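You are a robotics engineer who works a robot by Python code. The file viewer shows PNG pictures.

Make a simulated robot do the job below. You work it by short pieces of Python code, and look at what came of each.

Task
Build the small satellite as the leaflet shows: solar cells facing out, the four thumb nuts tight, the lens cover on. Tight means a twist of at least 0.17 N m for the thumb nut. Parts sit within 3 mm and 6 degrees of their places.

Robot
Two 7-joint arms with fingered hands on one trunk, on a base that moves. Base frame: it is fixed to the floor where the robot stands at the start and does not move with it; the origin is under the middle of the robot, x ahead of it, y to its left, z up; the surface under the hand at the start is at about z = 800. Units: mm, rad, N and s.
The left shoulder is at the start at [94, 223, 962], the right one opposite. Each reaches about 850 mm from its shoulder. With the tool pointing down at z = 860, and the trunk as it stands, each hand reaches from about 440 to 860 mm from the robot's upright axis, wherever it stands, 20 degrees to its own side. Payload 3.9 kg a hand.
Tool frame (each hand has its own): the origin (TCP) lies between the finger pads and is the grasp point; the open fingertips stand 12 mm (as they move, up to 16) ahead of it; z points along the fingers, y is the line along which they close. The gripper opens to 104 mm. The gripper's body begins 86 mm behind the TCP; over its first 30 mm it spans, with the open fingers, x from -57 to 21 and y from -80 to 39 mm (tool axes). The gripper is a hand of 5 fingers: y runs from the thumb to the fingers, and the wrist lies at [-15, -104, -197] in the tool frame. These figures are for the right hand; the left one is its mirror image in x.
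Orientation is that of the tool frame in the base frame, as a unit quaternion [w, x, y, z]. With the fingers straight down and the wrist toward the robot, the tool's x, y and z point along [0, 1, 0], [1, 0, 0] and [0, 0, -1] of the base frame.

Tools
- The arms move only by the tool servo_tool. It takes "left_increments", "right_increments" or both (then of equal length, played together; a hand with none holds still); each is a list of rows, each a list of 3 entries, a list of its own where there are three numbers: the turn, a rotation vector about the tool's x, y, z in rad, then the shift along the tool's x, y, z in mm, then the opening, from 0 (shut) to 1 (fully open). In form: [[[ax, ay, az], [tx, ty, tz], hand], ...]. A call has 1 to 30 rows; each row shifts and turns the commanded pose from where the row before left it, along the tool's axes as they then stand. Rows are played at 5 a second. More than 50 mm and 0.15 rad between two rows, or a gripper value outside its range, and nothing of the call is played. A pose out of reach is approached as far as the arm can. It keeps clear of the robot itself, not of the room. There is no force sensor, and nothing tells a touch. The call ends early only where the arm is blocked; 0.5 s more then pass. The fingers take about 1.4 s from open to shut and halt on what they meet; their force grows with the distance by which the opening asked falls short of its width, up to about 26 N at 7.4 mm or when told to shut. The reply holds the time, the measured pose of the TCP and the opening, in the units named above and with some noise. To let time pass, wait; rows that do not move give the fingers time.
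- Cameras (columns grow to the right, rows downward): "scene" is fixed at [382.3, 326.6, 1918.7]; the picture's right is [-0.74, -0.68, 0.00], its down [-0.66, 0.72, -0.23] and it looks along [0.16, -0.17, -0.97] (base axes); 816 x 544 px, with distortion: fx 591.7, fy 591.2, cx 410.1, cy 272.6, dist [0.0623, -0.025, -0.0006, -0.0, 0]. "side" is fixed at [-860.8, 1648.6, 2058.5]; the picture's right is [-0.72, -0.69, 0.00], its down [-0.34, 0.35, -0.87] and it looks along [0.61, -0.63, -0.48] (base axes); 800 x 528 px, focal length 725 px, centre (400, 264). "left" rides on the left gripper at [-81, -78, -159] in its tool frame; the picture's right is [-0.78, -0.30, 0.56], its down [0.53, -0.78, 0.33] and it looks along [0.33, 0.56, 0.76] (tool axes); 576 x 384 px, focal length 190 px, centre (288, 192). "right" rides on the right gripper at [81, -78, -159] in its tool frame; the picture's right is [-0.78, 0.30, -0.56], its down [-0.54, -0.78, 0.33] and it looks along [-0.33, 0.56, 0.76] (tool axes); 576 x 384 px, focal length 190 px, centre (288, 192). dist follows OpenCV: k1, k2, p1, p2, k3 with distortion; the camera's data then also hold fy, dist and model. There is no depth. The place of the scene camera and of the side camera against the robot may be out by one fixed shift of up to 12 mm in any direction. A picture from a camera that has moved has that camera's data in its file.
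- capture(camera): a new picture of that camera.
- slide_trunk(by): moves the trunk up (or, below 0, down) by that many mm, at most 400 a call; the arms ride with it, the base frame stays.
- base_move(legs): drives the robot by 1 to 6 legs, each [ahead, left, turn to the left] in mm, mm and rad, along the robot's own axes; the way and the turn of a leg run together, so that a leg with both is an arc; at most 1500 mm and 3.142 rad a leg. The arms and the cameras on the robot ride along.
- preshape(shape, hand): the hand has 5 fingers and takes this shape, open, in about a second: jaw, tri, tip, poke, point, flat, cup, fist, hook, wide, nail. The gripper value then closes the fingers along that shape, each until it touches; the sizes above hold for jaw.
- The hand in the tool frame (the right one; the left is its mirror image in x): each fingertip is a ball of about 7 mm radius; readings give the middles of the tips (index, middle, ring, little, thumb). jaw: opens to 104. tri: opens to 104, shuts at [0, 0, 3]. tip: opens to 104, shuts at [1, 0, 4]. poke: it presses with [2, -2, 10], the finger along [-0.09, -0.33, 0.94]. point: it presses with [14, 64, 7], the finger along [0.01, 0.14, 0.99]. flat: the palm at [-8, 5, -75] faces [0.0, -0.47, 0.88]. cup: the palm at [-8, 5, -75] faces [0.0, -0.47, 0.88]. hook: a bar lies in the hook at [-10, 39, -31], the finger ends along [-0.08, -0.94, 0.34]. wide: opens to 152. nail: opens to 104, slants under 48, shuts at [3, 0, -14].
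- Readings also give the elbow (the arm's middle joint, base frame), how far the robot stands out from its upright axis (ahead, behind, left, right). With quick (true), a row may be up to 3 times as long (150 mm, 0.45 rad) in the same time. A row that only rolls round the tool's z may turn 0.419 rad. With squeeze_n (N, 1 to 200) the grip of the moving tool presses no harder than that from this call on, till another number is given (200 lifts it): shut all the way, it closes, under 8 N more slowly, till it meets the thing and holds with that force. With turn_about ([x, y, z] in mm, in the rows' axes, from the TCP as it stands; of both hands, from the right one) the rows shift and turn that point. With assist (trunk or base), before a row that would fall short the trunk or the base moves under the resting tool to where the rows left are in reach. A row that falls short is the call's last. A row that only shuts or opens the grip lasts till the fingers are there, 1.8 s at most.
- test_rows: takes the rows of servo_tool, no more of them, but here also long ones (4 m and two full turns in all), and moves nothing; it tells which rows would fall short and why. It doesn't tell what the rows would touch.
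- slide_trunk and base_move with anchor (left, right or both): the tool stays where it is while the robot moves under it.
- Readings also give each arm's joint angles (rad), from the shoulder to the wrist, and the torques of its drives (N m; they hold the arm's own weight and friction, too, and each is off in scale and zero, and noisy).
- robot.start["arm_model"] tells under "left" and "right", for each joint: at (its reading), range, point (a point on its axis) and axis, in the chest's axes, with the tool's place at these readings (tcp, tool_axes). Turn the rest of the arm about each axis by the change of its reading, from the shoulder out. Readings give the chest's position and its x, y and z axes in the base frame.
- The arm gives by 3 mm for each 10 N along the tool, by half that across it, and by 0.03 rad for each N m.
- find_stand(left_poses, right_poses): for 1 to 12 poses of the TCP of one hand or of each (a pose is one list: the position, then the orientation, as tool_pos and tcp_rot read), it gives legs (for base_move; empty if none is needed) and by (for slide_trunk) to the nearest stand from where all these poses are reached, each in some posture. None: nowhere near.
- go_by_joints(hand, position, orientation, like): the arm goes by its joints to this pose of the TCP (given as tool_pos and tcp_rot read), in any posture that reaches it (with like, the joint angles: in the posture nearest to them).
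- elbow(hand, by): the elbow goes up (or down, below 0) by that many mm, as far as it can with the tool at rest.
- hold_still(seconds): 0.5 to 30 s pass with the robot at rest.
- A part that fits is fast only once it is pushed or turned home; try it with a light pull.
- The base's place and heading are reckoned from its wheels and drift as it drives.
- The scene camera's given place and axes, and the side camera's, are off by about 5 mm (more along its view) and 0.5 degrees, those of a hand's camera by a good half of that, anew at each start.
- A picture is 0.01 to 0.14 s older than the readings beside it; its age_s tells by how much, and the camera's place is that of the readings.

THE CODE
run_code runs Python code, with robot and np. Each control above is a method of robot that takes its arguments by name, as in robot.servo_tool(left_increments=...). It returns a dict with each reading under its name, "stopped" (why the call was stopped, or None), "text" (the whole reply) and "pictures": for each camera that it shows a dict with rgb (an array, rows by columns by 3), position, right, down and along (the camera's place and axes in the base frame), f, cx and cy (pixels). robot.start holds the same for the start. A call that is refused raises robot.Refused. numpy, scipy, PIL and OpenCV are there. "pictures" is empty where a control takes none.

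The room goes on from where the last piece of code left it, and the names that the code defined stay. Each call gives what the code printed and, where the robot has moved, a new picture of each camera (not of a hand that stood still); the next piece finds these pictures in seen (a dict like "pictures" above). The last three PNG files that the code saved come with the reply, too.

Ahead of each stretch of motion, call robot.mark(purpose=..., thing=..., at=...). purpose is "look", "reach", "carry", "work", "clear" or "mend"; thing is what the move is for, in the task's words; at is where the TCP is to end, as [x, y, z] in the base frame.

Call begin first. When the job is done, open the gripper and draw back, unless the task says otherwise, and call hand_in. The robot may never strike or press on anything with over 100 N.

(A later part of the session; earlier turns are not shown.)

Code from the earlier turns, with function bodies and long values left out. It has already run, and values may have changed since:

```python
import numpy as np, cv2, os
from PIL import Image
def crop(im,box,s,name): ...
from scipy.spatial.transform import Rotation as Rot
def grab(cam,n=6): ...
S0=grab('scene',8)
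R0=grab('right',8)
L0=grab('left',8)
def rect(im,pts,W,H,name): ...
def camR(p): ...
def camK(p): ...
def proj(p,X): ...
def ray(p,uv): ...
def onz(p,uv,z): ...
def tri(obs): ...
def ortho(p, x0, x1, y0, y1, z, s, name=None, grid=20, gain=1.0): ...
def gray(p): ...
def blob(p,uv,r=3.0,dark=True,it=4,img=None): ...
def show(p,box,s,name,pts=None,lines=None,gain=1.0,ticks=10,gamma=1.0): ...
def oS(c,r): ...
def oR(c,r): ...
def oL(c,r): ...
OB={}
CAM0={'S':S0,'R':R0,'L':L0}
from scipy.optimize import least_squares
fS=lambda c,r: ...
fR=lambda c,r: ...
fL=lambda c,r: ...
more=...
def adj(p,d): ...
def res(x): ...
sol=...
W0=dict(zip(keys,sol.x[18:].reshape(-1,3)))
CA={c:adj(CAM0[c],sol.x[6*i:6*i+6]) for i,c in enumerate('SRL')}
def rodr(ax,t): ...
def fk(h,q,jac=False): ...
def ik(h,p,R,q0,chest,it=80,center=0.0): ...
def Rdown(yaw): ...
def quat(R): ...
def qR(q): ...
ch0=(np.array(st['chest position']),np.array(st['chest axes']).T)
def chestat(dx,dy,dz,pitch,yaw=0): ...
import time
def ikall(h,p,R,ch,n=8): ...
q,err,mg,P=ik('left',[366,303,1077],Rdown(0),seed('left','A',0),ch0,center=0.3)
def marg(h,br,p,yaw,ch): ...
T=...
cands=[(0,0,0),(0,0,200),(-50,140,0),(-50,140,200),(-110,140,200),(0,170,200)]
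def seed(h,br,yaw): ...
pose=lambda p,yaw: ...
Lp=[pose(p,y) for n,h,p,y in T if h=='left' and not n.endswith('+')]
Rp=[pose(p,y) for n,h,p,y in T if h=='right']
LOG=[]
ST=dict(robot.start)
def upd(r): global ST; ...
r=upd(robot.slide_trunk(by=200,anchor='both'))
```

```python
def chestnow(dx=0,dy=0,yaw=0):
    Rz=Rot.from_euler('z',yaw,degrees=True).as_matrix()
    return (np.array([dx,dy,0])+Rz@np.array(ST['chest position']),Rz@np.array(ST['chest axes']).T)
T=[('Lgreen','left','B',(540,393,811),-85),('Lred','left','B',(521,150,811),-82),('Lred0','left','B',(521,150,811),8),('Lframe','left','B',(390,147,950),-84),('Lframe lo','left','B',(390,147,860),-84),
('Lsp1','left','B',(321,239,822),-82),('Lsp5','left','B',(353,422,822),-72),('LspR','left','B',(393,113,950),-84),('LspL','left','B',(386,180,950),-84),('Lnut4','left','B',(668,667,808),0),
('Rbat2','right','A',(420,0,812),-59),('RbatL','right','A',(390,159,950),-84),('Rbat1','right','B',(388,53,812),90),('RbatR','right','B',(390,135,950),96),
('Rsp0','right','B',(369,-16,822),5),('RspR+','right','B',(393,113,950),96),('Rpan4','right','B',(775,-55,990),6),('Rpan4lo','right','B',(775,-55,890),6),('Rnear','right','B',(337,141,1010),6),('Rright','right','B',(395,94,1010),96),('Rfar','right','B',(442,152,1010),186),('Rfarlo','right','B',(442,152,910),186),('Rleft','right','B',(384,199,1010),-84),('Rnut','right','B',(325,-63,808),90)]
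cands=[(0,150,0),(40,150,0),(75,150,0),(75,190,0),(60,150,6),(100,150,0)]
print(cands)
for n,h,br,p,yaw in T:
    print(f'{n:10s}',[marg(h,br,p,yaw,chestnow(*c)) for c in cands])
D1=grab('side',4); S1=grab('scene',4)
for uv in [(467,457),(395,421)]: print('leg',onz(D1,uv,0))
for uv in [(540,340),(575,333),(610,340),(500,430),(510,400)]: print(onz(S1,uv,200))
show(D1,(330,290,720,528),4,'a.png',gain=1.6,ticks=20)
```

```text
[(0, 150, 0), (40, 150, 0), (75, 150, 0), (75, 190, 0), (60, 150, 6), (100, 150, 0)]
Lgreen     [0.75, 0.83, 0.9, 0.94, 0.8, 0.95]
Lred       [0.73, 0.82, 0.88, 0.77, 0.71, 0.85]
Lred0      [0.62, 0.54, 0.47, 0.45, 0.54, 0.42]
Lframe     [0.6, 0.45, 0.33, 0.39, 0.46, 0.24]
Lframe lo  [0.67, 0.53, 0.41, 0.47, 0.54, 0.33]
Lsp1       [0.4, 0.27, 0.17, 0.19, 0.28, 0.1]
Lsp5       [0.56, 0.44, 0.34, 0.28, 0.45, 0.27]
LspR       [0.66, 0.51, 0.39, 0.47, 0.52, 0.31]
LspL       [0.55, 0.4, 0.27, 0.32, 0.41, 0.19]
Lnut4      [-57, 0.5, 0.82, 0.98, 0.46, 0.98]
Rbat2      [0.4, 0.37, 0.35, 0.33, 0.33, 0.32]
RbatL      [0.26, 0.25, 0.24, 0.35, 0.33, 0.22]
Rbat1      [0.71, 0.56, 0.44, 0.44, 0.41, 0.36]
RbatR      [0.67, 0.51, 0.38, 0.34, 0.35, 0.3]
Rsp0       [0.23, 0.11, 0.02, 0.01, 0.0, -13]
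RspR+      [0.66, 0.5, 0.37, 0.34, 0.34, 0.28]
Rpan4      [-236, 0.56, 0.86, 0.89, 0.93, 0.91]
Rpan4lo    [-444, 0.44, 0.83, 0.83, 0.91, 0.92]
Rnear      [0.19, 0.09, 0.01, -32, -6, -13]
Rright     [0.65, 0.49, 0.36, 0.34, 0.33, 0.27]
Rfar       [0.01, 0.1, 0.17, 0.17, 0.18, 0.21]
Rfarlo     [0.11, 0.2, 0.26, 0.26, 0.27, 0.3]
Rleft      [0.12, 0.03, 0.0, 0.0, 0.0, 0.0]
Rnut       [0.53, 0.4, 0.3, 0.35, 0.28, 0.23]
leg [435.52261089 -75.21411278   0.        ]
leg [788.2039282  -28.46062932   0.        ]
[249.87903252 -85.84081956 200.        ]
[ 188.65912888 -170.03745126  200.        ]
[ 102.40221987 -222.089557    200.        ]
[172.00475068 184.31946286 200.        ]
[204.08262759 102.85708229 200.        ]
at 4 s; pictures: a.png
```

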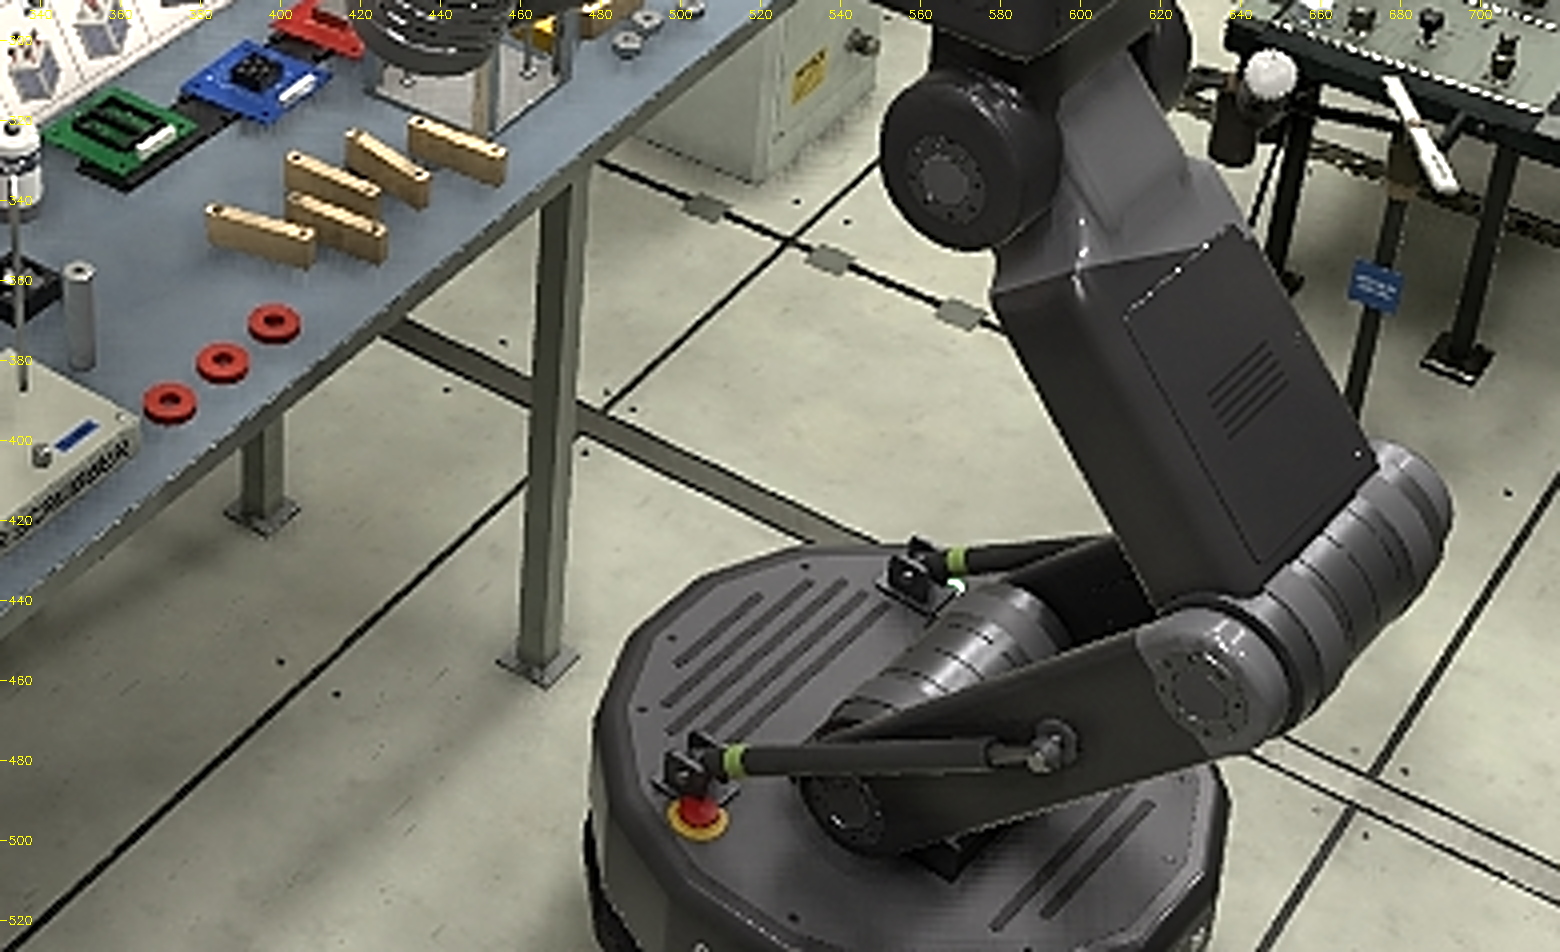

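```python
R1=grab('right',4); L1=grab('left',4); ST1=dict(ST)
r=upd(robot.base_move(legs=[[40,150,0]],anchor='right')); print(r['text'])
R2=grab('right',4); L2=grab('left',4); S2=grab('scene',4); ST2=dict(ST)
for p in (R1,R2,L1,L2): print(p['position'],p['right'],p['along'])
```

```text
t: 7.5
left_tool_pos: [402.0, 451.2, 1079.6]
left_tcp_rot: [0.0, 0.706, 0.709, -0.001]
left_grip_width: 103.5
left_shape: jaw
left_fingertips: [[-5.0, 58.2, 3.3], [11.0, 58.8, 3.6], [28.3, 60.0, 0.4], [42.4, 57.4, -18.8], [0.4, -58.7, 2.0]]
left_joint angles: [1.951, 1.454, -1.557, 2.379, 1.342, -1.401, 0.944]
left_joint torques: [6.11, -4.83, 5.94, -2.05, -0.57, 0.52, 0.0]
left_elbow: [113.3, 695.2, 1203.5]
right_tool_pos: [434.2, -28.7, 1044.7]
right_tcp_rot: [-0.001, 0.706, 0.708, 0.0]
right_grip_width: 103.6
right_shape: jaw
right_fingertips: [[6.0, 58.2, 3.1], [-11.3, 59.0, 4.2], [-28.1, 58.3, 0.2], [-42.1, 57.2, -19.7], [-0.4, -59.0, 1.7]]
right_joint angles: [1.717, 0.988, -1.471, 2.36, -2.021, 1.532, -1.775]
right_joint torques: [9.43, -0.89, 7.98, -1.36, -0.86, -0.11, 0.05]
right_elbow: [254.5, -334.7, 1209.6]
trunk travel left (down, up): [-298.0, 93.0]
robot x, y, heading: [40.2, 148.7, 0.001]
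stands out: [471.0, 369.0, 613.0, 550.0]
chest position: [19.8, 147.5, 1188.0]
chest axes: [[0.9995, 0.0025, -0.0329], [-0.0026, 1.0, -0.0002], [0.0329, 0.0003, 0.9995]]
[ 357.3   54.9 1200.8] [ 0.2952 -0.7755  0.558 ] [ 0.5533 -0.3373 -0.7616]
[ 356.    52.6 1204.3] [ 0.3001 -0.7747  0.5566] [ 0.5548 -0.333  -0.7625]
[ 286.6  222.4 1235.7] [-0.2975 -0.7773 -0.5544] [ 0.5546  0.332  -0.7631]
[ 325.3  370.3 1239.8] [-0.2943 -0.7779 -0.5553] [ 0.5549  0.334  -0.762 ]
at 7 s; pictures: scene, right, left, side
```

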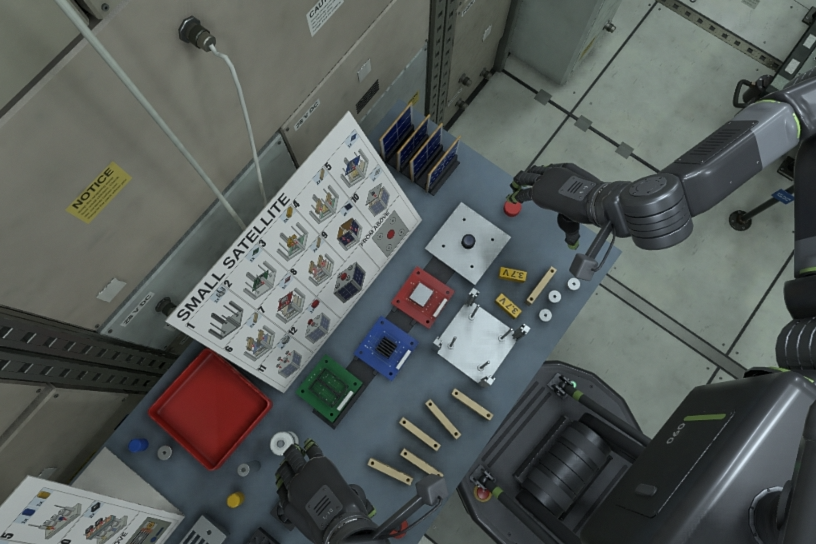

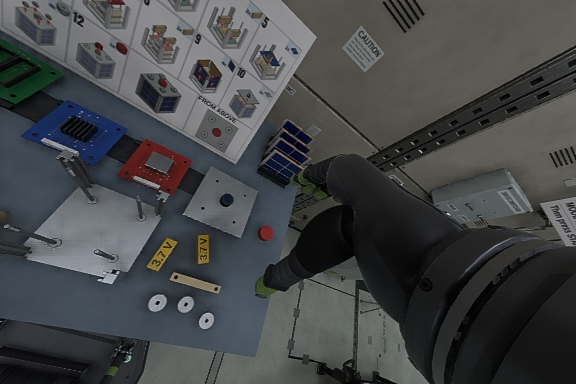

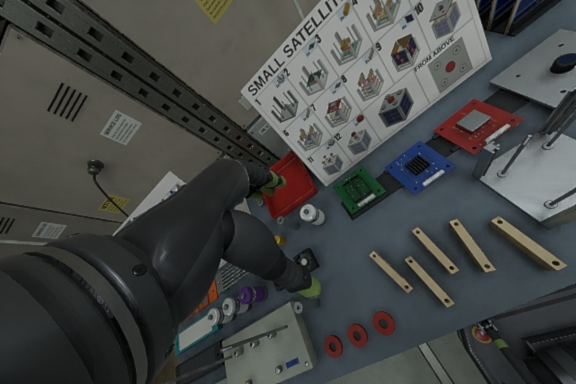

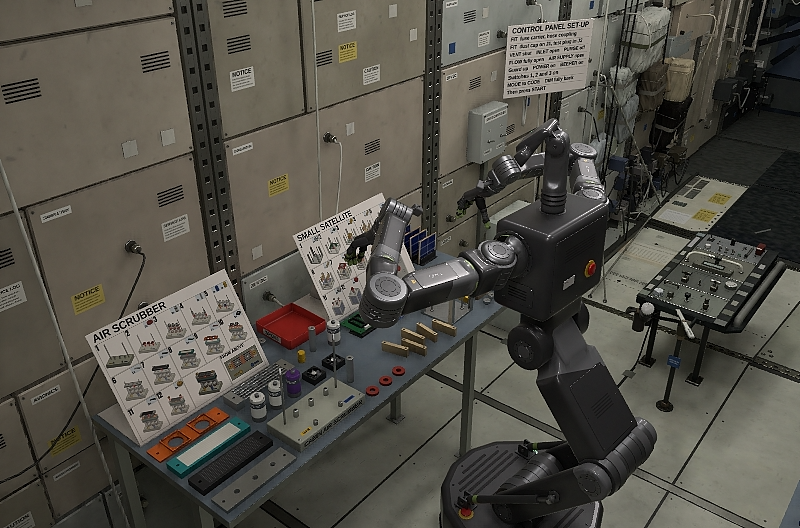

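```python
from scipy.ndimage import map_coordinates, gaussian_filter
def img3(p):
    if 'f32' not in p: p['f32']=p['rgb'].astype(np.float32)
    return p['f32']
def samp(p,uv,order=1):
    im=img3(p); uv=np.asarray(uv); sh=uv.shape[:-1]; u=(uv.reshape(-1,2)-0.5).astype(np.float32)
    if order==1: o=np.stack([map_coordinates(im[...,c],[u[:,1],u[:,0]],order=1,mode='nearest') for c in range(3)],-1)
    else:
        if 'spl' not in p:
            from scipy.ndimage import spline_filter
            p['spl']=[spline_filter(im[...,c],3) for c in range(3)]
        o=np.stack([map_coordinates(p['spl'][c],[u[:,1],u[:,0]],order=3,mode='nearest',prefilter=False) for c in range(3)],-1)
    return o.reshape(*sh,3)
def findhole(p,X,r=3.0,search=4.0,ex=(1,0,0),ey=(0,1,0),rout=None):
    # centre of a round hole in a plane: symmetric match on the rectified patch; returns pixel and score
    X=np.array(X,float); ex=np.array(ex,float); ey=np.array(ey,float); st=0.25; rout=rout or r+2.2
    n=int((search+rout+1)/st); g=np.arange(-n,n+1)*st; A,B=np.meshgrid(g,g,indexing='ij')
    uv=proj(p,X+A.ravel()[:,None]*ex+B.ravel()[:,None]*ey); H,W=p['rgb'].shape[:2]
    c=proj(p,X)[0]
    if not(4<c[0]<W-4 and 4<c[1]<H-4) or (X-p['position'])@p['along']<20: return None
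    I=samp(p,uv.reshape(len(g),len(g),2),3).astype(np.float32)
    m=int((rout+0.5)/st); k=np.arange(-m,m+1)*st; D=np.hypot(*np.meshgrid(k,k))
    kin=np.clip((r-D)/st+.5,0,1); kout=np.clip((rout-D)/st+.5,0,1)-kin; kin/=kin.sum(); kout/=kout.sum()
    f=lambda im,kk:cv2.filter2D(im,-1,kk.astype(np.float32))
    G=I.max(2); sc=f(G,kout)-f(G,kin); sc=np.where(np.hypot(A,B)<=search,sc,-1e9)
    i,j=np.unravel_index(sc.argmax(),sc.shape); a,b=g[i],g[j]; s=sc[i,j]
    for _ in range(4):
        d=np.hypot(A-a,B-b); bg=np.median(I[(d>r+0.9)&(d<rout)],0)
        w=np.linalg.norm(I-bg,axis=2)*((I.max(2)<bg.max())); top=np.percentile(w[d<r*0.8],35)
        w=np.clip((w/max(top,1e-3)-0.25)/0.5,0,1)*np.clip((r+1.6-d)/0.6,0,1)
        if w.sum()<1: return None
        a=(w*A).sum()/w.sum(); b=(w*B).sum()/w.sum()
    return proj(p,X+a*ex+b*ey)[0],float(s),float(np.sqrt(w.sum()*st*st/np.pi)),np.array([a,b])
def dcam(p,d):  # error in the camera's own axes
    q=dict(p); R=camR(p); q['position']=p['position']+R@d[:3]
    q['right'],q['down'],q['along']=(R@Rot.from_rotvec(d[3:]).as_matrix()).T; return q
def dworld(p,d,c=np.array([400.,150,800])):
    q=dict(p); Q=Rot.from_rotvec(d[3:]).as_matrix(); q['position']=Q@(p['position']-c)+c+d[:3]
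    q['right'],q['down'],q['along']=(Q@camR(p)).T; return q
HE={}
for i,c in enumerate('SRL'):
    d=sol.x[6*i:6*i+6]; R=camR(CAM0[c]); HE[c]=np.r_[R.T@d[:3],R.T@d[3:]]
LM={k:v.copy() for k,v in W0.items()}
Sx=dcam(S2,HE['S']); Lx=dcam(L0,HE['L'])
for k in ('sp2a','sp2b','sp3a','sp3b'): LM[k]=onz(Lx,OB[k]['L'],822.7)
LM['sp5a']=onz(Sx,OB['sp5a']['S'],822.7); LM['nut4']=onz(Sx,(164.6,452.8),809.2)
HR={'top':2.6,'red':3.2,'blu':3.2,'grn':3.2,'sp0':3,'sp1':3,'sp2':3,'sp3':3,'sp4':3,'sp5':3,'nut':2.6}
def detect(p,names,search=4,verbose=True):
    o={}
    for k in names:
        h=findhole(p,LM[k],HR[k[:3]],search)
        if h is None: continue
        if h[1]>12 and abs(h[2]-HR[k[:3]])<1.0: o[k]=h[0]
        if verbose: print(k,np.round(h[1]),np.round(h[2],1),h[3].round(1),'' if k in o else 'X',end='; ')
    if verbose: print()
    return o
HOLES=[k for k in LM if k[:3] in HR]
for n,p,c in (('S2',S2,'S'),('R1',R1,'R'),('R2',R2,'R'),('L1',L1,'L'),('L2',L2,'L')):
    print(n); detect(dcam(p,HE[c]),HOLES,6)
```

```text
S2
top1 86.0 2.8 [-0.1 -0. ] ; top2 84.0 2.8 [-0.2  0.1] ; top3 97.0 2.9 [-0.  0.] ; top4 80.0 2.8 [-0.1  0. ] ; red1 37.0 3.2 [-0.1  0.1] ; red2 42.0 3.2 [0.  0.1] ; red3 49.0 3.2 [ 0.  -0.1] ; red4 33.0 3.3 [ 0.1 -0. ] ; blu1 26.0 3.1 [-0.2  0.1] ; blu2 30.0 3.3 [-0.3  0.1] ; blu3 47.0 3.2 [ 0.1 -0.3] ; blu4 37.0 3.2 [-0.2 -0.1] ; grn1 33.0 3.1 [0.  0.1] ; grn2 26.0 3.0 [-0.3  0.2] ; grn3 39.0 3.0 [ 0.1 -0. ] ; grn4 31.0 3.1 [-0.1  0.1] ; sp0a 82.0 3.1 [ 0.  -0.2] ; sp0b 79.0 3.1 [0.1 0.1] ; sp1a 90.0 3.0 [-0.1 -0.1] ; sp1b 77.0 3.1 [-0.1 -0.3] ; sp4a 86.0 2.9 [0.  0.1] ; sp4b 34.0 3.9 [-0.8  2.4] ; sp5b 73.0 3.1 [-0.1  0. ] ; nut1 85.0 2.8 [ 0. -0.] ; nut2 96.0 2.8 [0.1 0. ] ; nut3 87.0 2.8 [ 0.1 -0. ] ; sp2a 90.0 3.0 [-0.2 -0. ] ; sp2b 83.0 3.1 [0.  0.1]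 ; sp3a 91.0 3.0 [0.2 0.4] ; sp3b 91.0 3.1 [-0. -0.] ; sp5a 85.0 3.0 [0.  0.1] ; nut4 40.0 2.8 [0.2 0.1] ; 
R1
top1 68.0 2.7 [0.1 0.2] ; top2 60.0 2.7 [ 0.6 -0.2] ; top3 89.0 2.8 [0.2 0.2] ; top4 66.0 2.8 [ 0.3 -0.2] ; red1 40.0 3.0 [0.3 0.2] ; red2 28.0 3.0 [0.  0.6] ; red3 35.0 3.2 [0.2 0.2] ; red4 26.0 3.1 [-0.3  0.3] ; blu1 38.0 3.2 [0.2 0.1] ; blu2 36.0 3.0 [-0.3  0. ] ; blu3 37.0 3.1 [ 0.4 -0.3] ; blu4 28.0 3.2 [0.2 0.1] ; grn2 35.0 2.9 [0.1 0. ] ; grn4 45.0 3.0 [0.3 0.1] ; sp0a 98.0 3.1 [ 0.1 -0.3] ; sp0b 99.0 3.0 [ 0.1 -0. ] ; nut1 119.0 2.8 [-0.  0.] ; nut2 118.0 2.7 [0.  0.1] ; nut3 104.0 2.8 [-0.1 -0.1] ; 
R2
top1 63.0 2.8 [-0.7  0.2] ; top2 47.0 2.8 [-1.1  0. ] ; top3 79.0 2.9 [-0.8  0.3] ; top4 67.0 2.8 [-0.7  0. ] ; red1 31.0 3.0 [-1.6  0.1] ; red2 37.0 3.0 [-1.   0.4] ; red3 30.0 3.3 [-1.   0.2] ; red4 29.0 3.1 [-1.2  0.1] ; blu1 36.0 3.1 [-1.4  0.5] ; blu2 34.0 3.1 [-1.5  0.3] ; blu3 38.0 3.2 [-1.  -0.1] ; blu4 28.0 3.3 [-1.2  0.3] ; grn2 30.0 2.9 [-1.7 -0. ] ; grn4 40.0 2.9 [-1.3  0.3] ; sp0a 100.0 3.0 [-0.7 -0.4] ; sp0b 90.0 3.1 [-0.5 -0.2] ; nut1 128.0 2.7 [-0.8 -0.3] ; nut2 112.0 2.7 [-0.8 -0.1] ; nut3 107.0 2.8 [-0.8 -0.3] ; 
L1
top1 38.0 2.9 [ 2.8 -1.5] ; top2 41.0 2.7 [ 2.6 -1.9] ; top3 62.0 2.8 [ 1.9 -1.2] ; top4 56.0 2.8 [ 2.2 -1.7] ; red1 19.0 3.0 [ 2.2 -0.4] ; red2 23.0 3.0 [ 2.3 -0.4] ; red3 21.0 3.1 [ 2.2 -0.7] ; red4 31.0 3.1 [ 1.8 -0.4] ; blu1 13.0 3.3 [2.1 0.4] ; blu2 16.0 3.1 [ 1.9 -0.6] ; blu3 20.0 3.3 [2.2 0. ] ; blu4 22.0 3.2 [ 1.8 -0.3] ; grn1 2.0 3.3 [-6.4  4.5] X; grn2 15.0 3.3 [2.  0.5] ; grn3 15.0 3.2 [2.  0.1] ; grn4 19.0 3.2 [2.3 0.5] ; sp0a 80.0 3.0 [ 1.4 -1.3] ; sp1a 69.0 3.0 [ 1.4 -0.3] ; sp1b 85.0 2.9 [ 0.9 -0.1] ; sp4a 48.0 3.1 [1.5 0.5] ; sp4b 63.0 2.9 [1.  0.9] ; sp5b 48.0 3.0 [0.6 0.6] ; nut1 68.0 2.8 [ 1.3 -1.1] ; sp2a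 62.0 3.1 [1.3 0.3] ; sp2b 66.0 3.0 [1.1 0.1] ; sp3a 50.0 3.0 [2.  0.6] ; sp3b 62.0 3.0 [1.1 0.5] ; sp5a 23.0 3.9 [-1.4  3.5] ; nut4 0.0 2.9 [1.8 1.1] X; 
L2
top1 46.0 2.8 [ 2.4 -5.2] ; top2 49.0 2.9 [ 2.3 -5.5] ; top3 71.0 2.9 [ 1.6 -4.8] ; red1 29.0 3.2 [ 1.9 -3.5] ; red2 23.0 3.4 [ 2.7 -3.9] ; red3 39.0 3.0 [ 1.5 -3.5] ; red4 29.0 3.3 [ 1.6 -4.1] ; blu1 21.0 3.2 [ 2.1 -2.8] ; blu2 26.0 3.2 [ 1.7 -3. ] ; blu3 28.0 3.1 [ 2. -3.] ; blu4 33.0 3.1 [ 1.4 -3.1] ; grn1 10.0 3.1 [ 2.6 -2.6] X; grn2 20.0 3.1 [ 2.5 -2.1] ; grn3 21.0 3.1 [ 2.  -1.8] ; grn4 22.0 3.1 [ 1.8 -1.7] ; sp1a 87.0 3.0 [ 0.7 -2.9] ; sp1b 93.0 3.0 [-0.  -2.8] ; sp4a 65.0 3.0 [ 0.8 -1.5] ; sp4b 68.0 3.1 [ 0.  -1.5] ; sp5b 64.0 3.0 [ 0.2 -1.5] ; sp2a 77.0 3.0 [ 0.5 -2.6] ; sp2b 76.0 3.0 [ 0.3 -2.2] ; sp3a 72.0 3.0 [ 1.  -1.6] ; sp3b 82.0 2.9 [ 0.4 -1.9] ; sp5a 62.0 3.0 [ 0.8 -1.5] ; nut4 9.0 2.9 [ 3. -1.] X;
at 7 s; pictures: none, as the robot has not moved
```

```python
from scipy.sparse import lil_matrix
PICS=[]  # dicts: name,p,cam,stand,obs
def pnp(p,obs,X=None,sp=3.0,sr=0.01,sig=0.15):
    X=X or LM; ks=list(obs); P3=np.array([X[k] for k in ks]); UV=np.array([obs[k] for k in ks])
    f=lambda d:np.r_[((proj(dcam(p,d),P3)-UV)/sig).ravel(),d[:3]/sp,d[3:]/sr]
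    s=least_squares(f,np.zeros(6),loss='soft_l1',x_scale=[1,1,1,.003,.003,.003])
    q=dcam(p,s.x); return q,s.x,dict(zip(ks,np.linalg.norm(proj(q,P3)-UV,axis=1)))
def addpic(name,p,cam,stand,names,search=6):
    q=dcam(p,HE[cam]); o=detect(q,names,search,False); q,d,e=pnp(q,o)
    o=detect(q,names,1.5,False); q2,d2,e=pnp(q,o); o={k:v for k,v in o.items() if e[k]<0.6}
    PICS.append(dict(name=name,p=p,cam=cam,stand=stand,obs=o)); print(name,len(o),np.round(np.mean([e[k] for k in o]),2))
for n,p,c,s in (('S0',S0,'S',0),('S2',S2,'S',0),('R0',R0,'R',0),('L0',L0,'L',0),('R1',R1,'R',0),('L1',L1,'L',0),('R2',R2,'R',1),('L2',L2,'L',1)): addpic(n,p,c,s,HOLES)
for pc in PICS:
    if pc['name'] in('S0','R0','L0'):
        for k in list(more)+['rackL','rackR','tabC']:
            if pc['cam'] in OB[k]: pc['obs'][k]=OB[k][pc['cam']]
ODO={0:np.zeros(6),1:np.zeros(6)}
def nominal(p,cam,stand): 
    q=dcam(p,HE[cam]); return q if cam in 'SD' else dworld(q,ODO[stand])
GROUPS=[['top1','top2','top3','top4'],['red1','red2','red3','red4','blu1','blu2','blu3','blu4','grn1','grn2','grn3','grn4'],['sp%d%s'%(i,s) for i in range(6) for s in 'ab'],['nut1','nut2','nut3','nut4'],['tFR','tFL','tNR','tNL'],['bFR','bFL','bNR','bNL'],['pFR','pFL','pNR','pNL'],['rackL','rackR','tabC']]
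PAIRS=[(b+i,b+j) for b in('top','red','blu','grn') for i,j in('12','34','13','24')]+[('sp%da'%i,'sp%db'%i) for i in range(6)]
def bundle(spacing=None,sp=0.7,sr=0.002,verbose=True):
    global HE,ODO,LM
    ks=[k for k in LM if any(k in pc['obs'] for pc in PICS)]; ki={k:i for i,k in enumerate(ks)}
    cs=['S','R','L']; sts=sorted(ODO); hp=[i for i,pc in enumerate(PICS) if pc['cam']!='S']
    ref=max(sts)
    def unpack(x):
        he={c:x[6*i:6*i+6] for i,c in enumerate(cs)}; o=18
        od={s:np.array([x[o+3*i],x[o+3*i+1],0,0,0,x[o+3*i+2]]) for i,s in enumerate(sts)}; o+=3*len(sts)
        nz={j:x[o+6*i:o+6*i+6] for i,j in enumerate(hp)}; o+=6*len(hp)
        return he,od,nz,x[o],x[o+1:].reshape(-1,3)
    def cams(he,od,nz):
        return [dcam(pc['p'],he['S']) if pc['cam']=='S' else dworld(dcam(pc['p'],he[pc['cam']]+nz[j]),od[pc['stand']]) for j,pc in enumerate(PICS)]
    idx=[np.array([ki[k] for k in pc['obs']]) for pc in PICS]; UV=[np.array(list(pc['obs'].values())) for pc in PICS]
    SG=[np.array([0.12 if k[:3] in HR else 0.3 for k in pc['obs']])[:,None] for pc in PICS]
    def f(x):
        he,od,nz,sc,X=unpack(x); r=[]
        for q,i,uv,sg in zip(cams(he,od,nz),idx,UV,SG): r.append(((proj(q,X[i])-uv)/sg).ravel())
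        r+= [he['S'][:3]/9,he['S'][3:]/.009]+[np.r_[he[c][:3]/1.7,he[c][3:]/.004] for c in 'RL']
        r+= [np.r_[od[s][:2]/(0.01 if s==ref else 4),od[s][5]/(1e-5 if s==ref else .01)] for s in sts]
        r+= [np.r_[nz[j][:3]/sp,nz[j][3:]/sr] for j in hp]
        for g in GROUPS:
            z=np.array([X[ki[k],2] for k in g if k in ki]); r.append((z-z.mean())/0.15)
        r.append(np.array([(np.linalg.norm(X[ki[a]]-X[ki[b]])-sc)/0.1 for a,b in PAIRS if a in ki and b in ki]))
        for s in ('FR','FL','NR','NL'): r.append((X[ki['t'+s]]-X[ki['b'+s]])[:2]/0.2)
        r.append([(sc-(spacing or 68))/(0.01 if spacing else 5)])
        return np.concatenate(r)
    x0=np.r_[np.concatenate([HE[c] for c in cs]),np.zeros(3*len(sts)),np.zeros(6*len(hp)),68.3,np.array([LM[k] for k in ks]).ravel()]
    xs=np.r_[np.tile([1,1,1,.003,.003,.003],3),np.tile([1,1,.003],len(sts)),np.tile([1,1,1,.003,.003,.003],len(hp)),1,np.ones(3*len(ks))]
    s=least_squares(f,x0,loss='soft_l1',f_scale=2,x_scale=xs,max_nfev=15)
    he,od,nz,sc,X=unpack(s.x); HE.update(he); ODO.update(od); LM.update(dict(zip(ks,X)))
    for pc,q in zip(PICS,cams(he,od,nz)): pc['q']=q
    if verbose:
        print('cost',s.cost,'n',len(s.fun),'spacing',sc)
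        for c in cs: print(c,HE[c].round(4))
        print({k:v.round(4) for k,v in ODO.items()})
        for j in hp: print(PICS[j]['name'],nz[j][:3].round(2),(nz[j][3:]*1000).round(1))
        print([round(float(np.mean([LM[k][2] for k in g])),2) for g in GROUPS])
np.set_printoptions(suppress=True,linewidth=170)
t0=time.time(); bundle(); print(time.time()-t0)
Q={pc['name']:pc['q'] for pc in PICS}
zp=LM['pNR'][2]
ims=[ortho(Q['R2'],LM[k][0]-22,LM[k][0]+22,LM[k][1]-22,LM[k][1]+22,zp,12,None,5,1.2) for k in('pNR','pFL')]+[ortho(Q['L0'],LM[k][0]-22,LM[k][0]+22,LM[k][1]-22,LM[k][1]+22,zp,12,None,5,1.2) for k in('pNR',)]
ims=[i[:520,:520] for i in ims]
Image.fromarray(np.hstack(ims)).save('a.png')
```

```text
S0 28 0.07
S2 31 0.09
R0 19 0.1
L0 24 0.1
R1 19 0.13
L1 26 0.13
R2 19 0.13
L2 24 0.14
cost 104.80537909905402 n 602 spacing 68.51224341389891
S [-8.2789  3.1906  1.8608  0.0053  0.0007 -0.0001]
R [-0.9073 -0.5252  1.5518  0.0001 -0.0036  0.0003]
L [ 0.4488  0.1281 -1.4792  0.0016 -0.0056  0.005 ]
{0: array([-0.1737, -0.2471,  0.    ,  0.    ,  0.    ,  0.0004]), 1: array([ 0.0006,  0.0438,  0.    ,  0.    ,  0.    , -0.    ])}
R0 [-0.04 -0.   -0.07] [ 0.1 -0.4 -0.2]
L0 [-0.3  -0.33 -0.53] [ 1.4  0.2 -0.5]
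R1 [-0.03  0.09 -0.02] [ 0.  -0.5 -0.3]
L1 [0.47 0.17 0.35] [-0.8  0.7  0.3]
R2 [ 0.02 -0.16  0.24] [0.  1.  1.2]
L2 [0.24 0.33 0.82] [-1.8 -1.6  1.2]
[806.8, 804.39, 822.69, 809.23, 919.13, 805.04, 896.38, 795.56]
4.931137323379517
at 7 s; pictures: a.png
```

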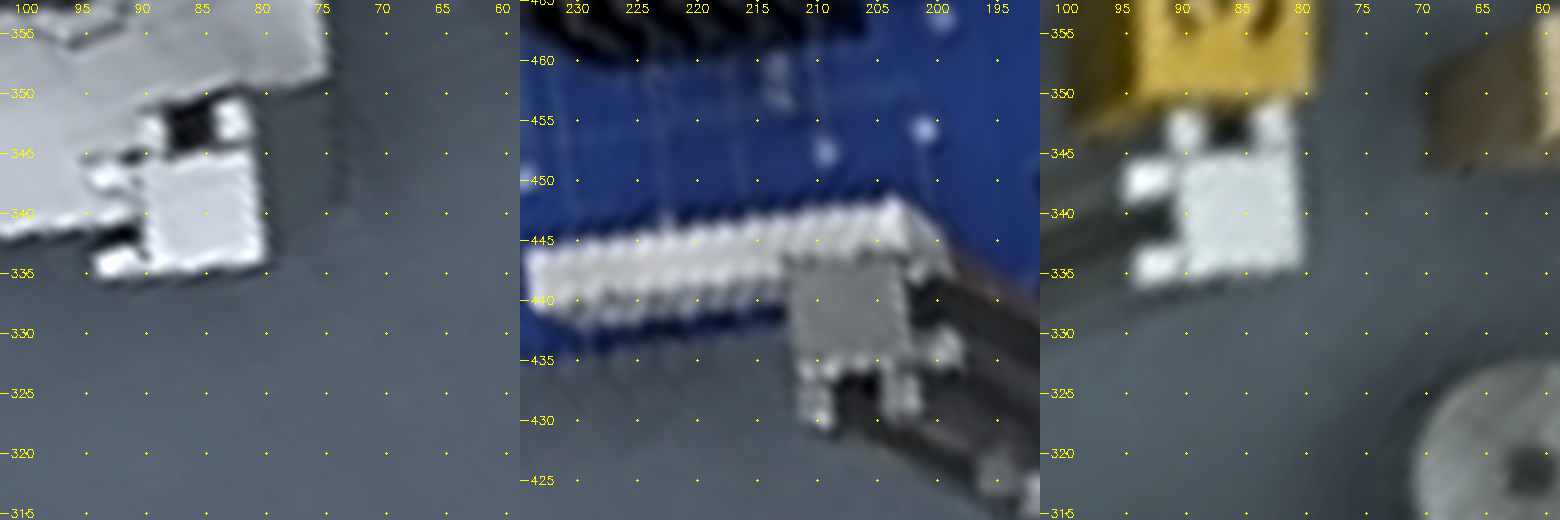

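```python
from scipy.spatial.transform import Slerp
CMD={h:[np.array(ST[h+'_tool_pos']),qR(ST[h+'_tcp_rot'])] for h in('left','right')}
OPEN={'left':1.0,'right':1.0}
def meas(h): return np.array(ST[h+'_tool_pos']),qR(ST[h+'_tcp_rot'])
def yawof(R): return float(np.degrees(np.arctan2(R[1,1],R[0,1])))
def plan(h,wps,v=42.,w=0.135,blend=40.,start=None,ease=(True,True),op0=None):
    # wps: list of (pos,R,opening or None[,speed into this point]); returns list of (pos,R,opening)
    p0,R0=start or CMD[h]; o=OPEN[h] if op0 is None else op0
    Ps=[np.array(p0,float)];Rs=[R0];Os=[o];Vs=[]
    for wp in wps:
        Ps.append(np.array(wp[0],float)); Rs.append(Rs[-1] if wp[1] is None else wp[1]); Os.append(Os[-1] if wp[2] is None else wp[2]); Vs.append(wp[3] if len(wp)>3 else v)
    n=len(wps); Ls=[np.linalg.norm(Ps[i+1]-Ps[i]) for i in range(n)]
    sl=Slerp(np.arange(n+1),Rot.from_matrix(Rs))
    s=np.linspace(0,n,n*200+1); Pl=lambda t:np.array([np.interp(t,np.arange(n+1),np.array(Ps)[:,k]) for k in range(3)]).T
    Pd=Pl(s)
    for i in range(1,n):
        b=blend[i-1] if hasattr(blend,'__len__') else blend
        if b<=0 or Ls[i-1]<1e-6 or Ls[i]<1e-6: continue
        a0=min(b/Ls[i-1],0.5); a1=min(b/Ls[i],0.5); m=(s>=i-a0)&(s<=i+a1)
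        t=np.where(s[m]<i,0.5*(s[m]-(i-a0))/a0,0.5+0.5*(s[m]-i)/a1)[:,None]
        Pd[m]=(1-t)**2*Pl(i-a0)+2*t*(1-t)*Ps[i]+t**2*Pl(i+a1)
    Rd=sl(s); Od=np.interp(s,np.arange(n+1),Os); vv=np.array(Vs)[np.minimum(s[:-1].astype(int),n-1)]
    dt=np.maximum.reduce([np.linalg.norm(np.diff(Pd,axis=0),axis=1)/vv,(Rd[:-1].inv()*Rd[1:]).magnitude()/w,np.abs(np.diff(Od))/0.14,np.full(len(s)-1,1e-7)])
    tt=np.r_[0,np.cumsum(dt)]; Tt=tt[-1]; e=min(1.5,Tt/2)
    e0=e if ease[0] else 0; e1=e if ease[1] else 0
    N=max(1,int(np.ceil(Tt+e0/2+e1/2-1e-6))); g=np.linspace(0,N,N*50+1)
    vel=np.minimum(1,np.minimum(g/max(e0,1e-6),(N-g)/max(e1,1e-6)))+1e-6; c=np.r_[0,np.cumsum((vel[1:]+vel[:-1])/2)]; c=c/c[-1]*Tt
    si=np.clip(np.interp(c[50::50],tt,s),0,n)
    return [(np.array([np.interp(x,s,Pd[:,k]) for k in range(3)]),sl(x).as_matrix(),float(np.interp(x,s,Od))) for x in si]
def torows(h,poses,start=None):
    p,R=start or CMD[h]; rows=[]
    for q,S,o in poses:
        rows.append([Rot.from_matrix(R.T@S).as_rotvec().tolist(),(R.T@(q-p)).tolist(),float(np.clip(o,0,1))]); p,R=q,S
    return rows
def report(h):
    p,R=meas(h); e=Rot.from_matrix(R@CMD[h][1].T).as_rotvec()
    print(f"t {ST['t']} {h} pos {p} yaw {yawof(R):.1f} err {(p-CMD[h][0]).round(1)} rot {(e*1000).round(0)} grip {ST[h+'_grip_width']} q {np.round(ST[h+'_joint angles'],2)}")
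def play(left=None,right=None,test=False,**kw):
    tr={h:t for h,t in(('left',left),('right',right)) if t}; N=max(len(t) for t in tr.values())
    tr={h:list(t)+[t[-1]]*(N-len(t)) for h,t in tr.items()}; r=None
    if test:
        rows={h+'_increments':torows(h,t[::-1][::int(np.ceil(N/30))][::-1]) for h,t in tr.items()}; x=robot.test_rows(**rows)['text']; print(N,'rows;',x); return x
    for i in range(0,N,30):
        rows={h+'_increments':torows(h,t[i:i+30]) for h,t in tr.items()}
        r=upd(robot.servo_tool(**rows,**kw))
        for h,t in tr.items(): q=t[min(i+30,N)-1]; CMD[h]=[q[0].copy(),q[1].copy()]; OPEN[h]=q[2]
        if r['stopped']:
            print('STOPPED',r['stopped'],r['text'])
            for h in tr: CMD[h]=list(meas(h))
            break
    for h in tr: report(h)
    return r
def go(h,wps,test=False,squeeze=None,**kw):
    k={} if squeeze is None else {'squeeze_n':squeeze}
    return play(**{h:plan(h,wps,**kw)},test=test,**k)
def sqfit(name):
    X=np.array([LM[name+i] for i in '1234']); c=X.mean(0); a=(X[0]+X[1]-X[2]-X[3])/2; b=(X[0]+X[2]-X[1]-X[3])/2
    return c,np.degrees(np.arctan2(a[1]-b[0],a[0]+b[1]))
for n in('grn','blu','red','top'): print(n,sqfit(n))
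gc,gy=sqfit('grn')
def uv_(yaw): a=np.radians(yaw); return np.array([np.cos(a),np.sin(a),0]),np.array([-np.sin(a),np.cos(a),0])
U,V=uv_(gy); Z=np.array([0,0,1.])
tgt=gc-7*U; tgt[2]=880
wps=[(tgt+[0,0,50],Rdown(gy-90),1.0),(tgt,None,1.0)]
go('left',wps,test=True)
```

```text
grn (array([534.32155788, 392.81622141, 804.35304162]), np.float64(5.3093969414087))
blu (array([506.1819661 , 268.34650406, 804.41980326]), np.float64(7.5947265511951))
red (array([521.08443614, 149.92280925, 804.39390134]), np.float64(7.913029362324711))
top (array([528.77062182,  10.69069201, 806.80356201]), np.float64(5.251835830076948))
14 rows; every row is in reach
left fingertips at the last pose, as now bent (base frame): [[527.0, 333.0, 876.0], [544.0, 333.0, 875.0], [561.0, 334.0, 879.0], [575.0, 338.0, 898.0], [522.0, 450.0, 877.0]]
at 7 s; pictures: scene, side
```

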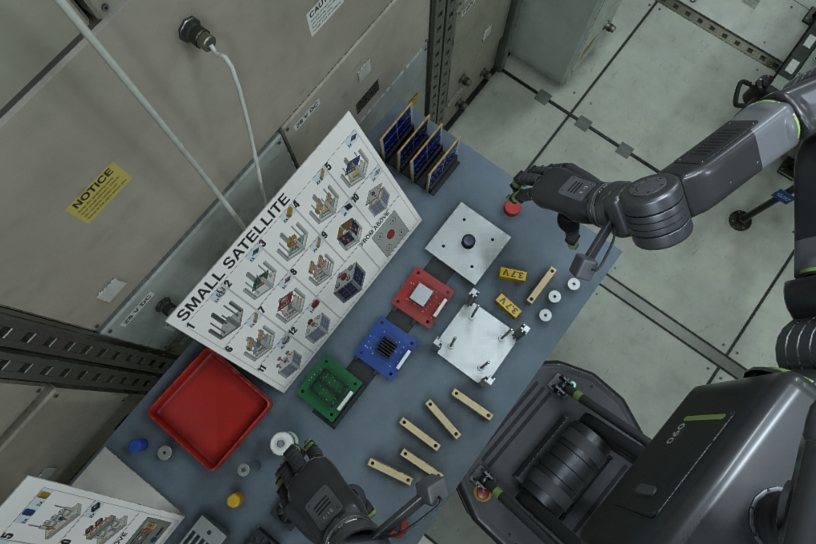

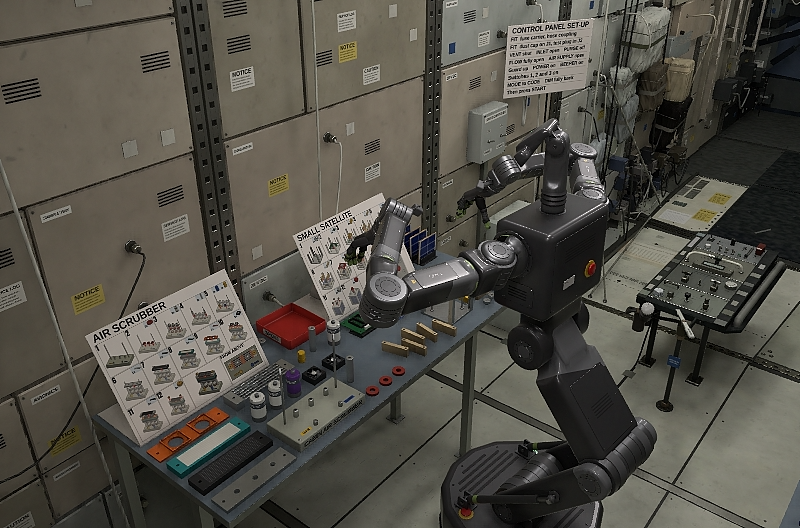

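```python
robot.mark(purpose='reach',thing='green board',at=[float(tgt[0]),float(tgt[1]),810.])
r=go('left',wps); print(r['text'])
L3=grab('left',4); R3=grab('right',4); S3=grab('scene',4); D3=grab('side',4)
addpic('L3',L3,'L',1,HOLES); bundle()
show(L3,(0,0,576,384),2.5,'a.png',gain=1.4,ticks=20)
```

```text
t 10.8 left pos [528.3 393.1 879.3] yaw -84.8 err [ 0.9  0.9 -0.7] rot [-4. -0. -3.] grip 103.5 q [ 1.42  0.93 -1.63  1.43  2.11 -1.04 -1.21]
t: 10.8
left_tool_pos: [528.3, 393.1, 879.3]
left_tcp_rot: [0.002, 0.999, 0.045, 0.0]
left_grip_width: 103.5
left_shape: jaw
left_fingertips: [[-5.0, 58.2, 3.3], [11.0, 58.8, 3.6], [28.3, 60.0, 0.4], [42.4, 57.4, -18.8], [0.4, -58.7, 2.0]]
left_joint angles: [1.417, 0.934, -1.63, 1.428, 2.107, -1.04, -1.213]
left_joint torques: [13.93, 1.48, 6.95, 0.46, 0.55, 0.44, 0.04]
left_elbow: [262.2, 623.1, 1139.6]
right_tool_pos: [435.9, -28.8, 1044.5]
right_tcp_rot: [-0.001, 0.706, 0.708, 0.0]
right_grip_width: 103.8
right_shape: jaw
right_fingertips: [[6.0, 58.2, 3.1], [-11.3, 59.0, 4.2], [-28.1, 58.3, 0.2], [-42.1, 57.2, -19.7], [-0.4, -59.0, 1.7]]
right_joint angles: [1.721, 0.986, -1.468, 2.36, -2.016, 1.538, -1.775]
right_joint torques: [9.16, -0.74, 7.73, -1.46, -0.86, -0.15, -0.03]
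right_elbow: [251.5, -338.7, 1203.3]
left joints allow a turn about the tool's z of: [2.094, -3.665]
trunk travel left (down, up): [-298.0, 93.0]
robot x, y, heading: [40.2, 148.7, 0.001]
stands out: [553.0, 369.0, 541.0, 550.0]
chest position: [20.7, 148.0, 1186.6]
chest axes: [[0.9994, 0.0025, -0.0349], [-0.0025, 1.0, -0.0002], [0.0349, 0.0003, 0.9994]]
L3 2 0.12
cost 108.81661776411809 n 612 spacing 68.51268216004723
S [-8.2941  3.1901  1.7904  0.0053  0.0007 -0.0001]
R [-0.9191 -0.5504  1.6352  0.0003 -0.0035  0.0005]
L [ 0.4935 -0.131  -1.3367  0.0014 -0.0059  0.0051]
{0: array([-0.3258, -0.2573,  0.    ,  0.    ,  0.    ,  0.0005]), 1: array([-0.0013, -0.0187,  0.    ,  0.    ,  0.    ,  0.    ])}
R0 [-0.02 -0.   -0.08] [ 0.1 -0.4 -0.2]
L0 [-0.34 -0.3  -0.65] [ 1.5  0.3 -0.4]
R1 [-0.02  0.09 -0.02] [ 0.1 -0.4 -0.4]
L1 [0.42 0.19 0.21] [-0.8  0.9  0.3]
R2 [ 0.03 -0.11  0.19] [-0.   0.9  0.9]
L2 [0.14 0.44 0.65] [-1.9 -1.4  1.3]
L3 [-0.17 -0.58 -0.09] [ 1.1 -0.2 -1.1]
[806.85, 804.4, 822.66, 809.24, 919.13, 805.04, 896.38, 795.55]
at 11 s; pictures: scene, left, side, a.png
```

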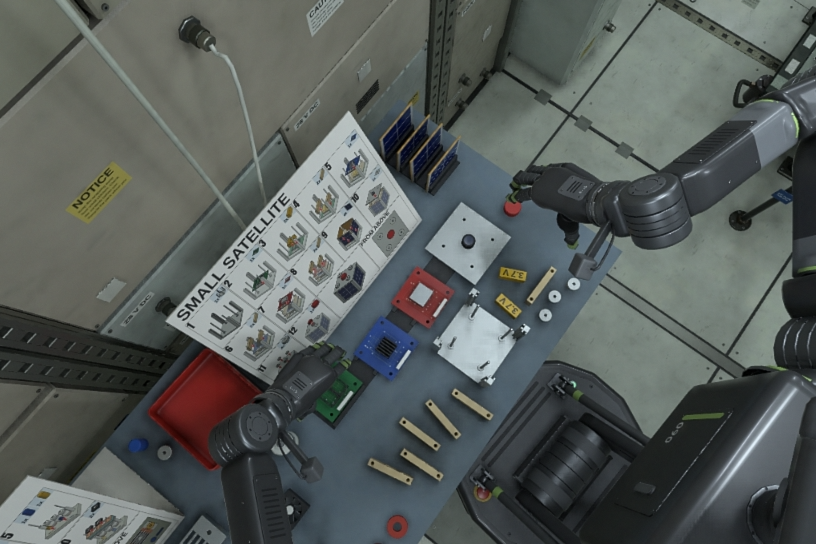

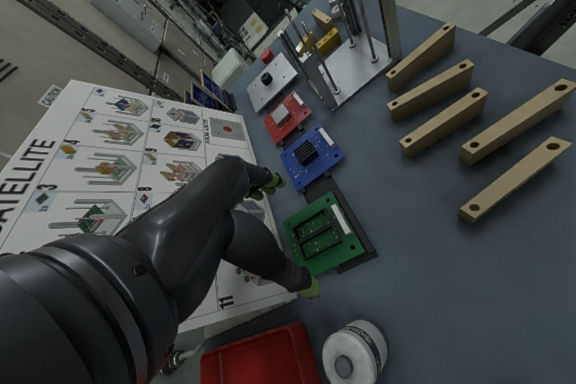

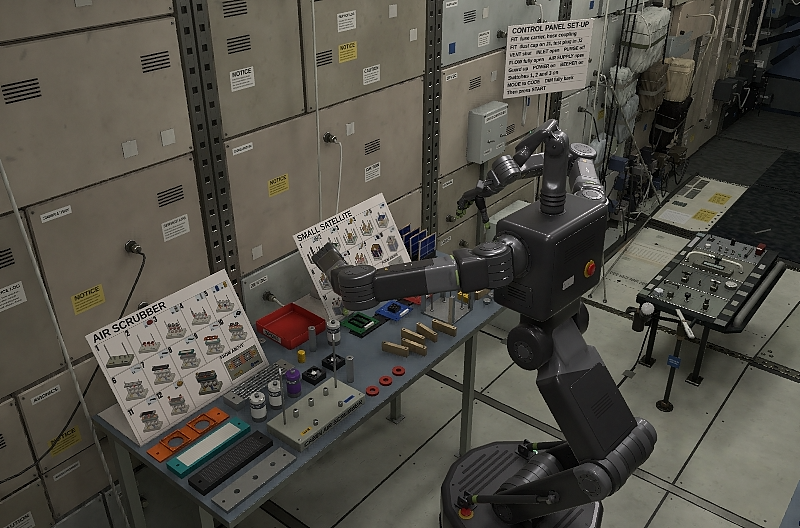

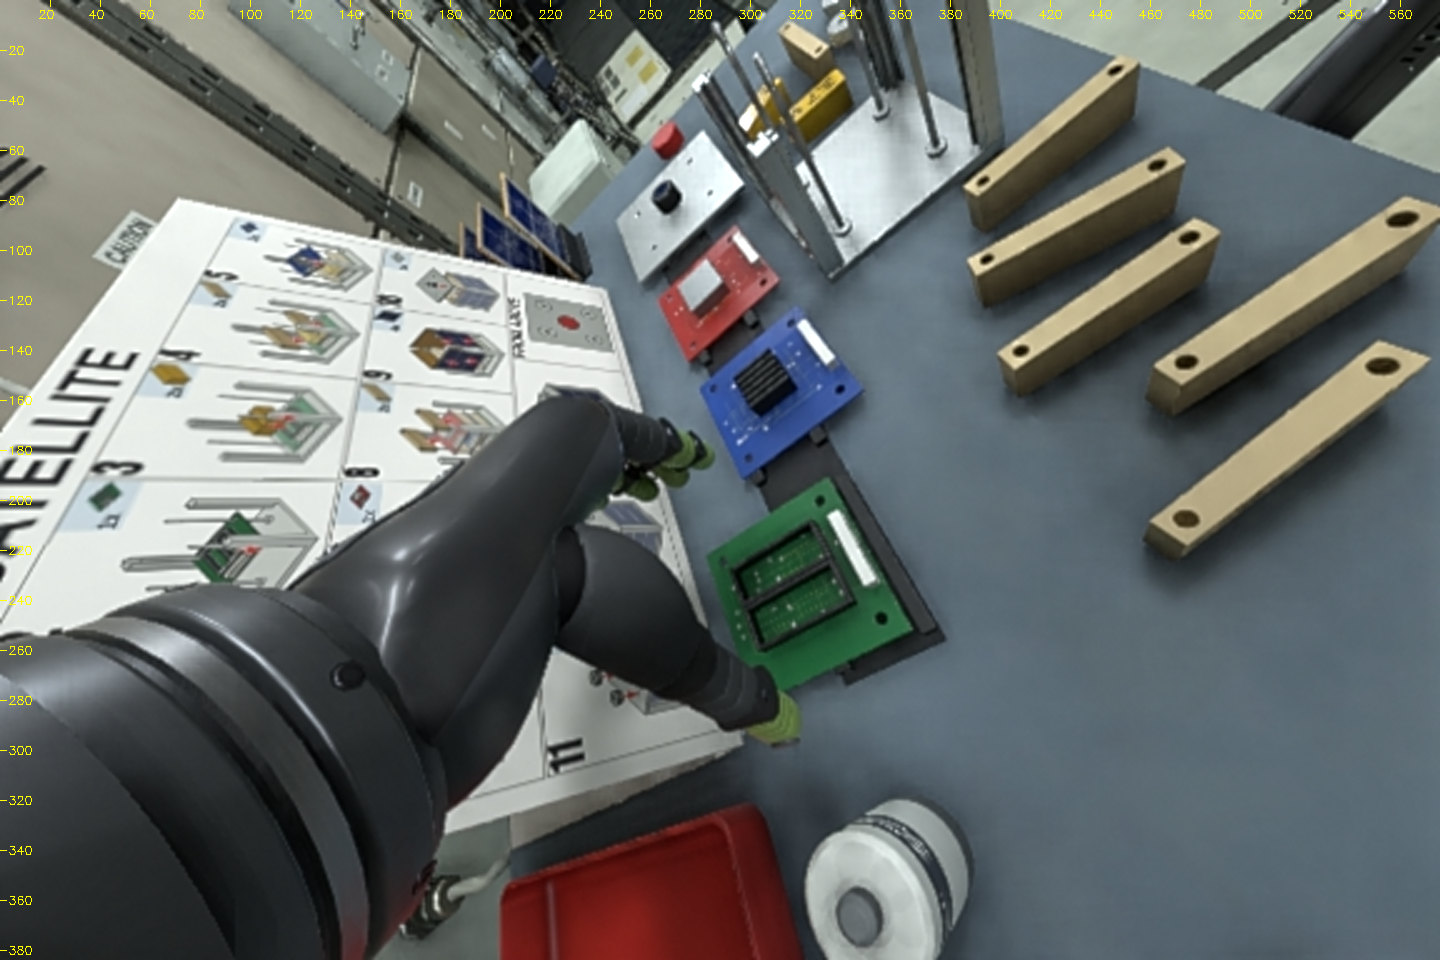

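```python
PICS.pop()
q=nominal(L3,'L',1)
o=detect(q,HOLES,6)
show(L3,(250,0,576,290),4.5,'a.png',pts=proj(q,[LM[k] for k in LM]),gain=1.6,ticks=20)
```

```text
top1 2.0 3.5 [3.2 0.3] X; top2 3.0 2.9 [-1.1 -8.7] X; top3 2.0 2.9 [5.6 4.6] X; top4 3.0 2.7 [2.4 0.6] X; red1 16.0 3.7 [0.4 6.8] ; red2 2.0 3.3 [-4.3 -4.6] X; red3 18.0 3.7 [-4.5  5. ] ; red4 25.0 4.2 [-0.4  1.6] ; blu1 13.0 4.1 [0.2 6.9] ; blu2 7.0 3.2 [-0.8 -9.1] X; blu3 17.0 3.7 [4.6 6.4] ; blu4 22.0 3.5 [-2.5  7. ] ; grn1 15.0 3.7 [-2.1  3.4] ; grn2 11.0 3.6 [-8.8  3.4] X; grn3 27.0 2.9 [-1.5 -7.4] ; grn4 24.0 3.0 [4.  8.5] ; sp0a 12.0 3.1 [ 9.2 -2.9] ; sp0b 32.0 3.3 [4.9 4.3] ; sp1a 21.0 3.5 [-4.8  1.7] ; sp1b 33.0 3.7 [-3.9  0.3] ; sp4a 19.0 3.1 [-5.9  6.9] ; sp4b 24.0 3.5 [1.7 1.6] ; sp5b 22.0 3.1 [-3.4 -7.7] ; nut1 8.0 3.0 [ 0.5 -0.8] X; nut2 19.0 3.0 [-7.7  0.6] ; sp2a 23.0 3.0 [-2.9  4.1] ; sp2b 25.0 3.8 [-2.5  0.8] ; sp3a 24.0 3.1 [-1.8  5.8] ; sp3b 27.0 3.7 [-2.1  1.1] ; sp5a 25.0 3.1 [-2.7 -7.6] ;
at 11 s; pictures: a.png
```

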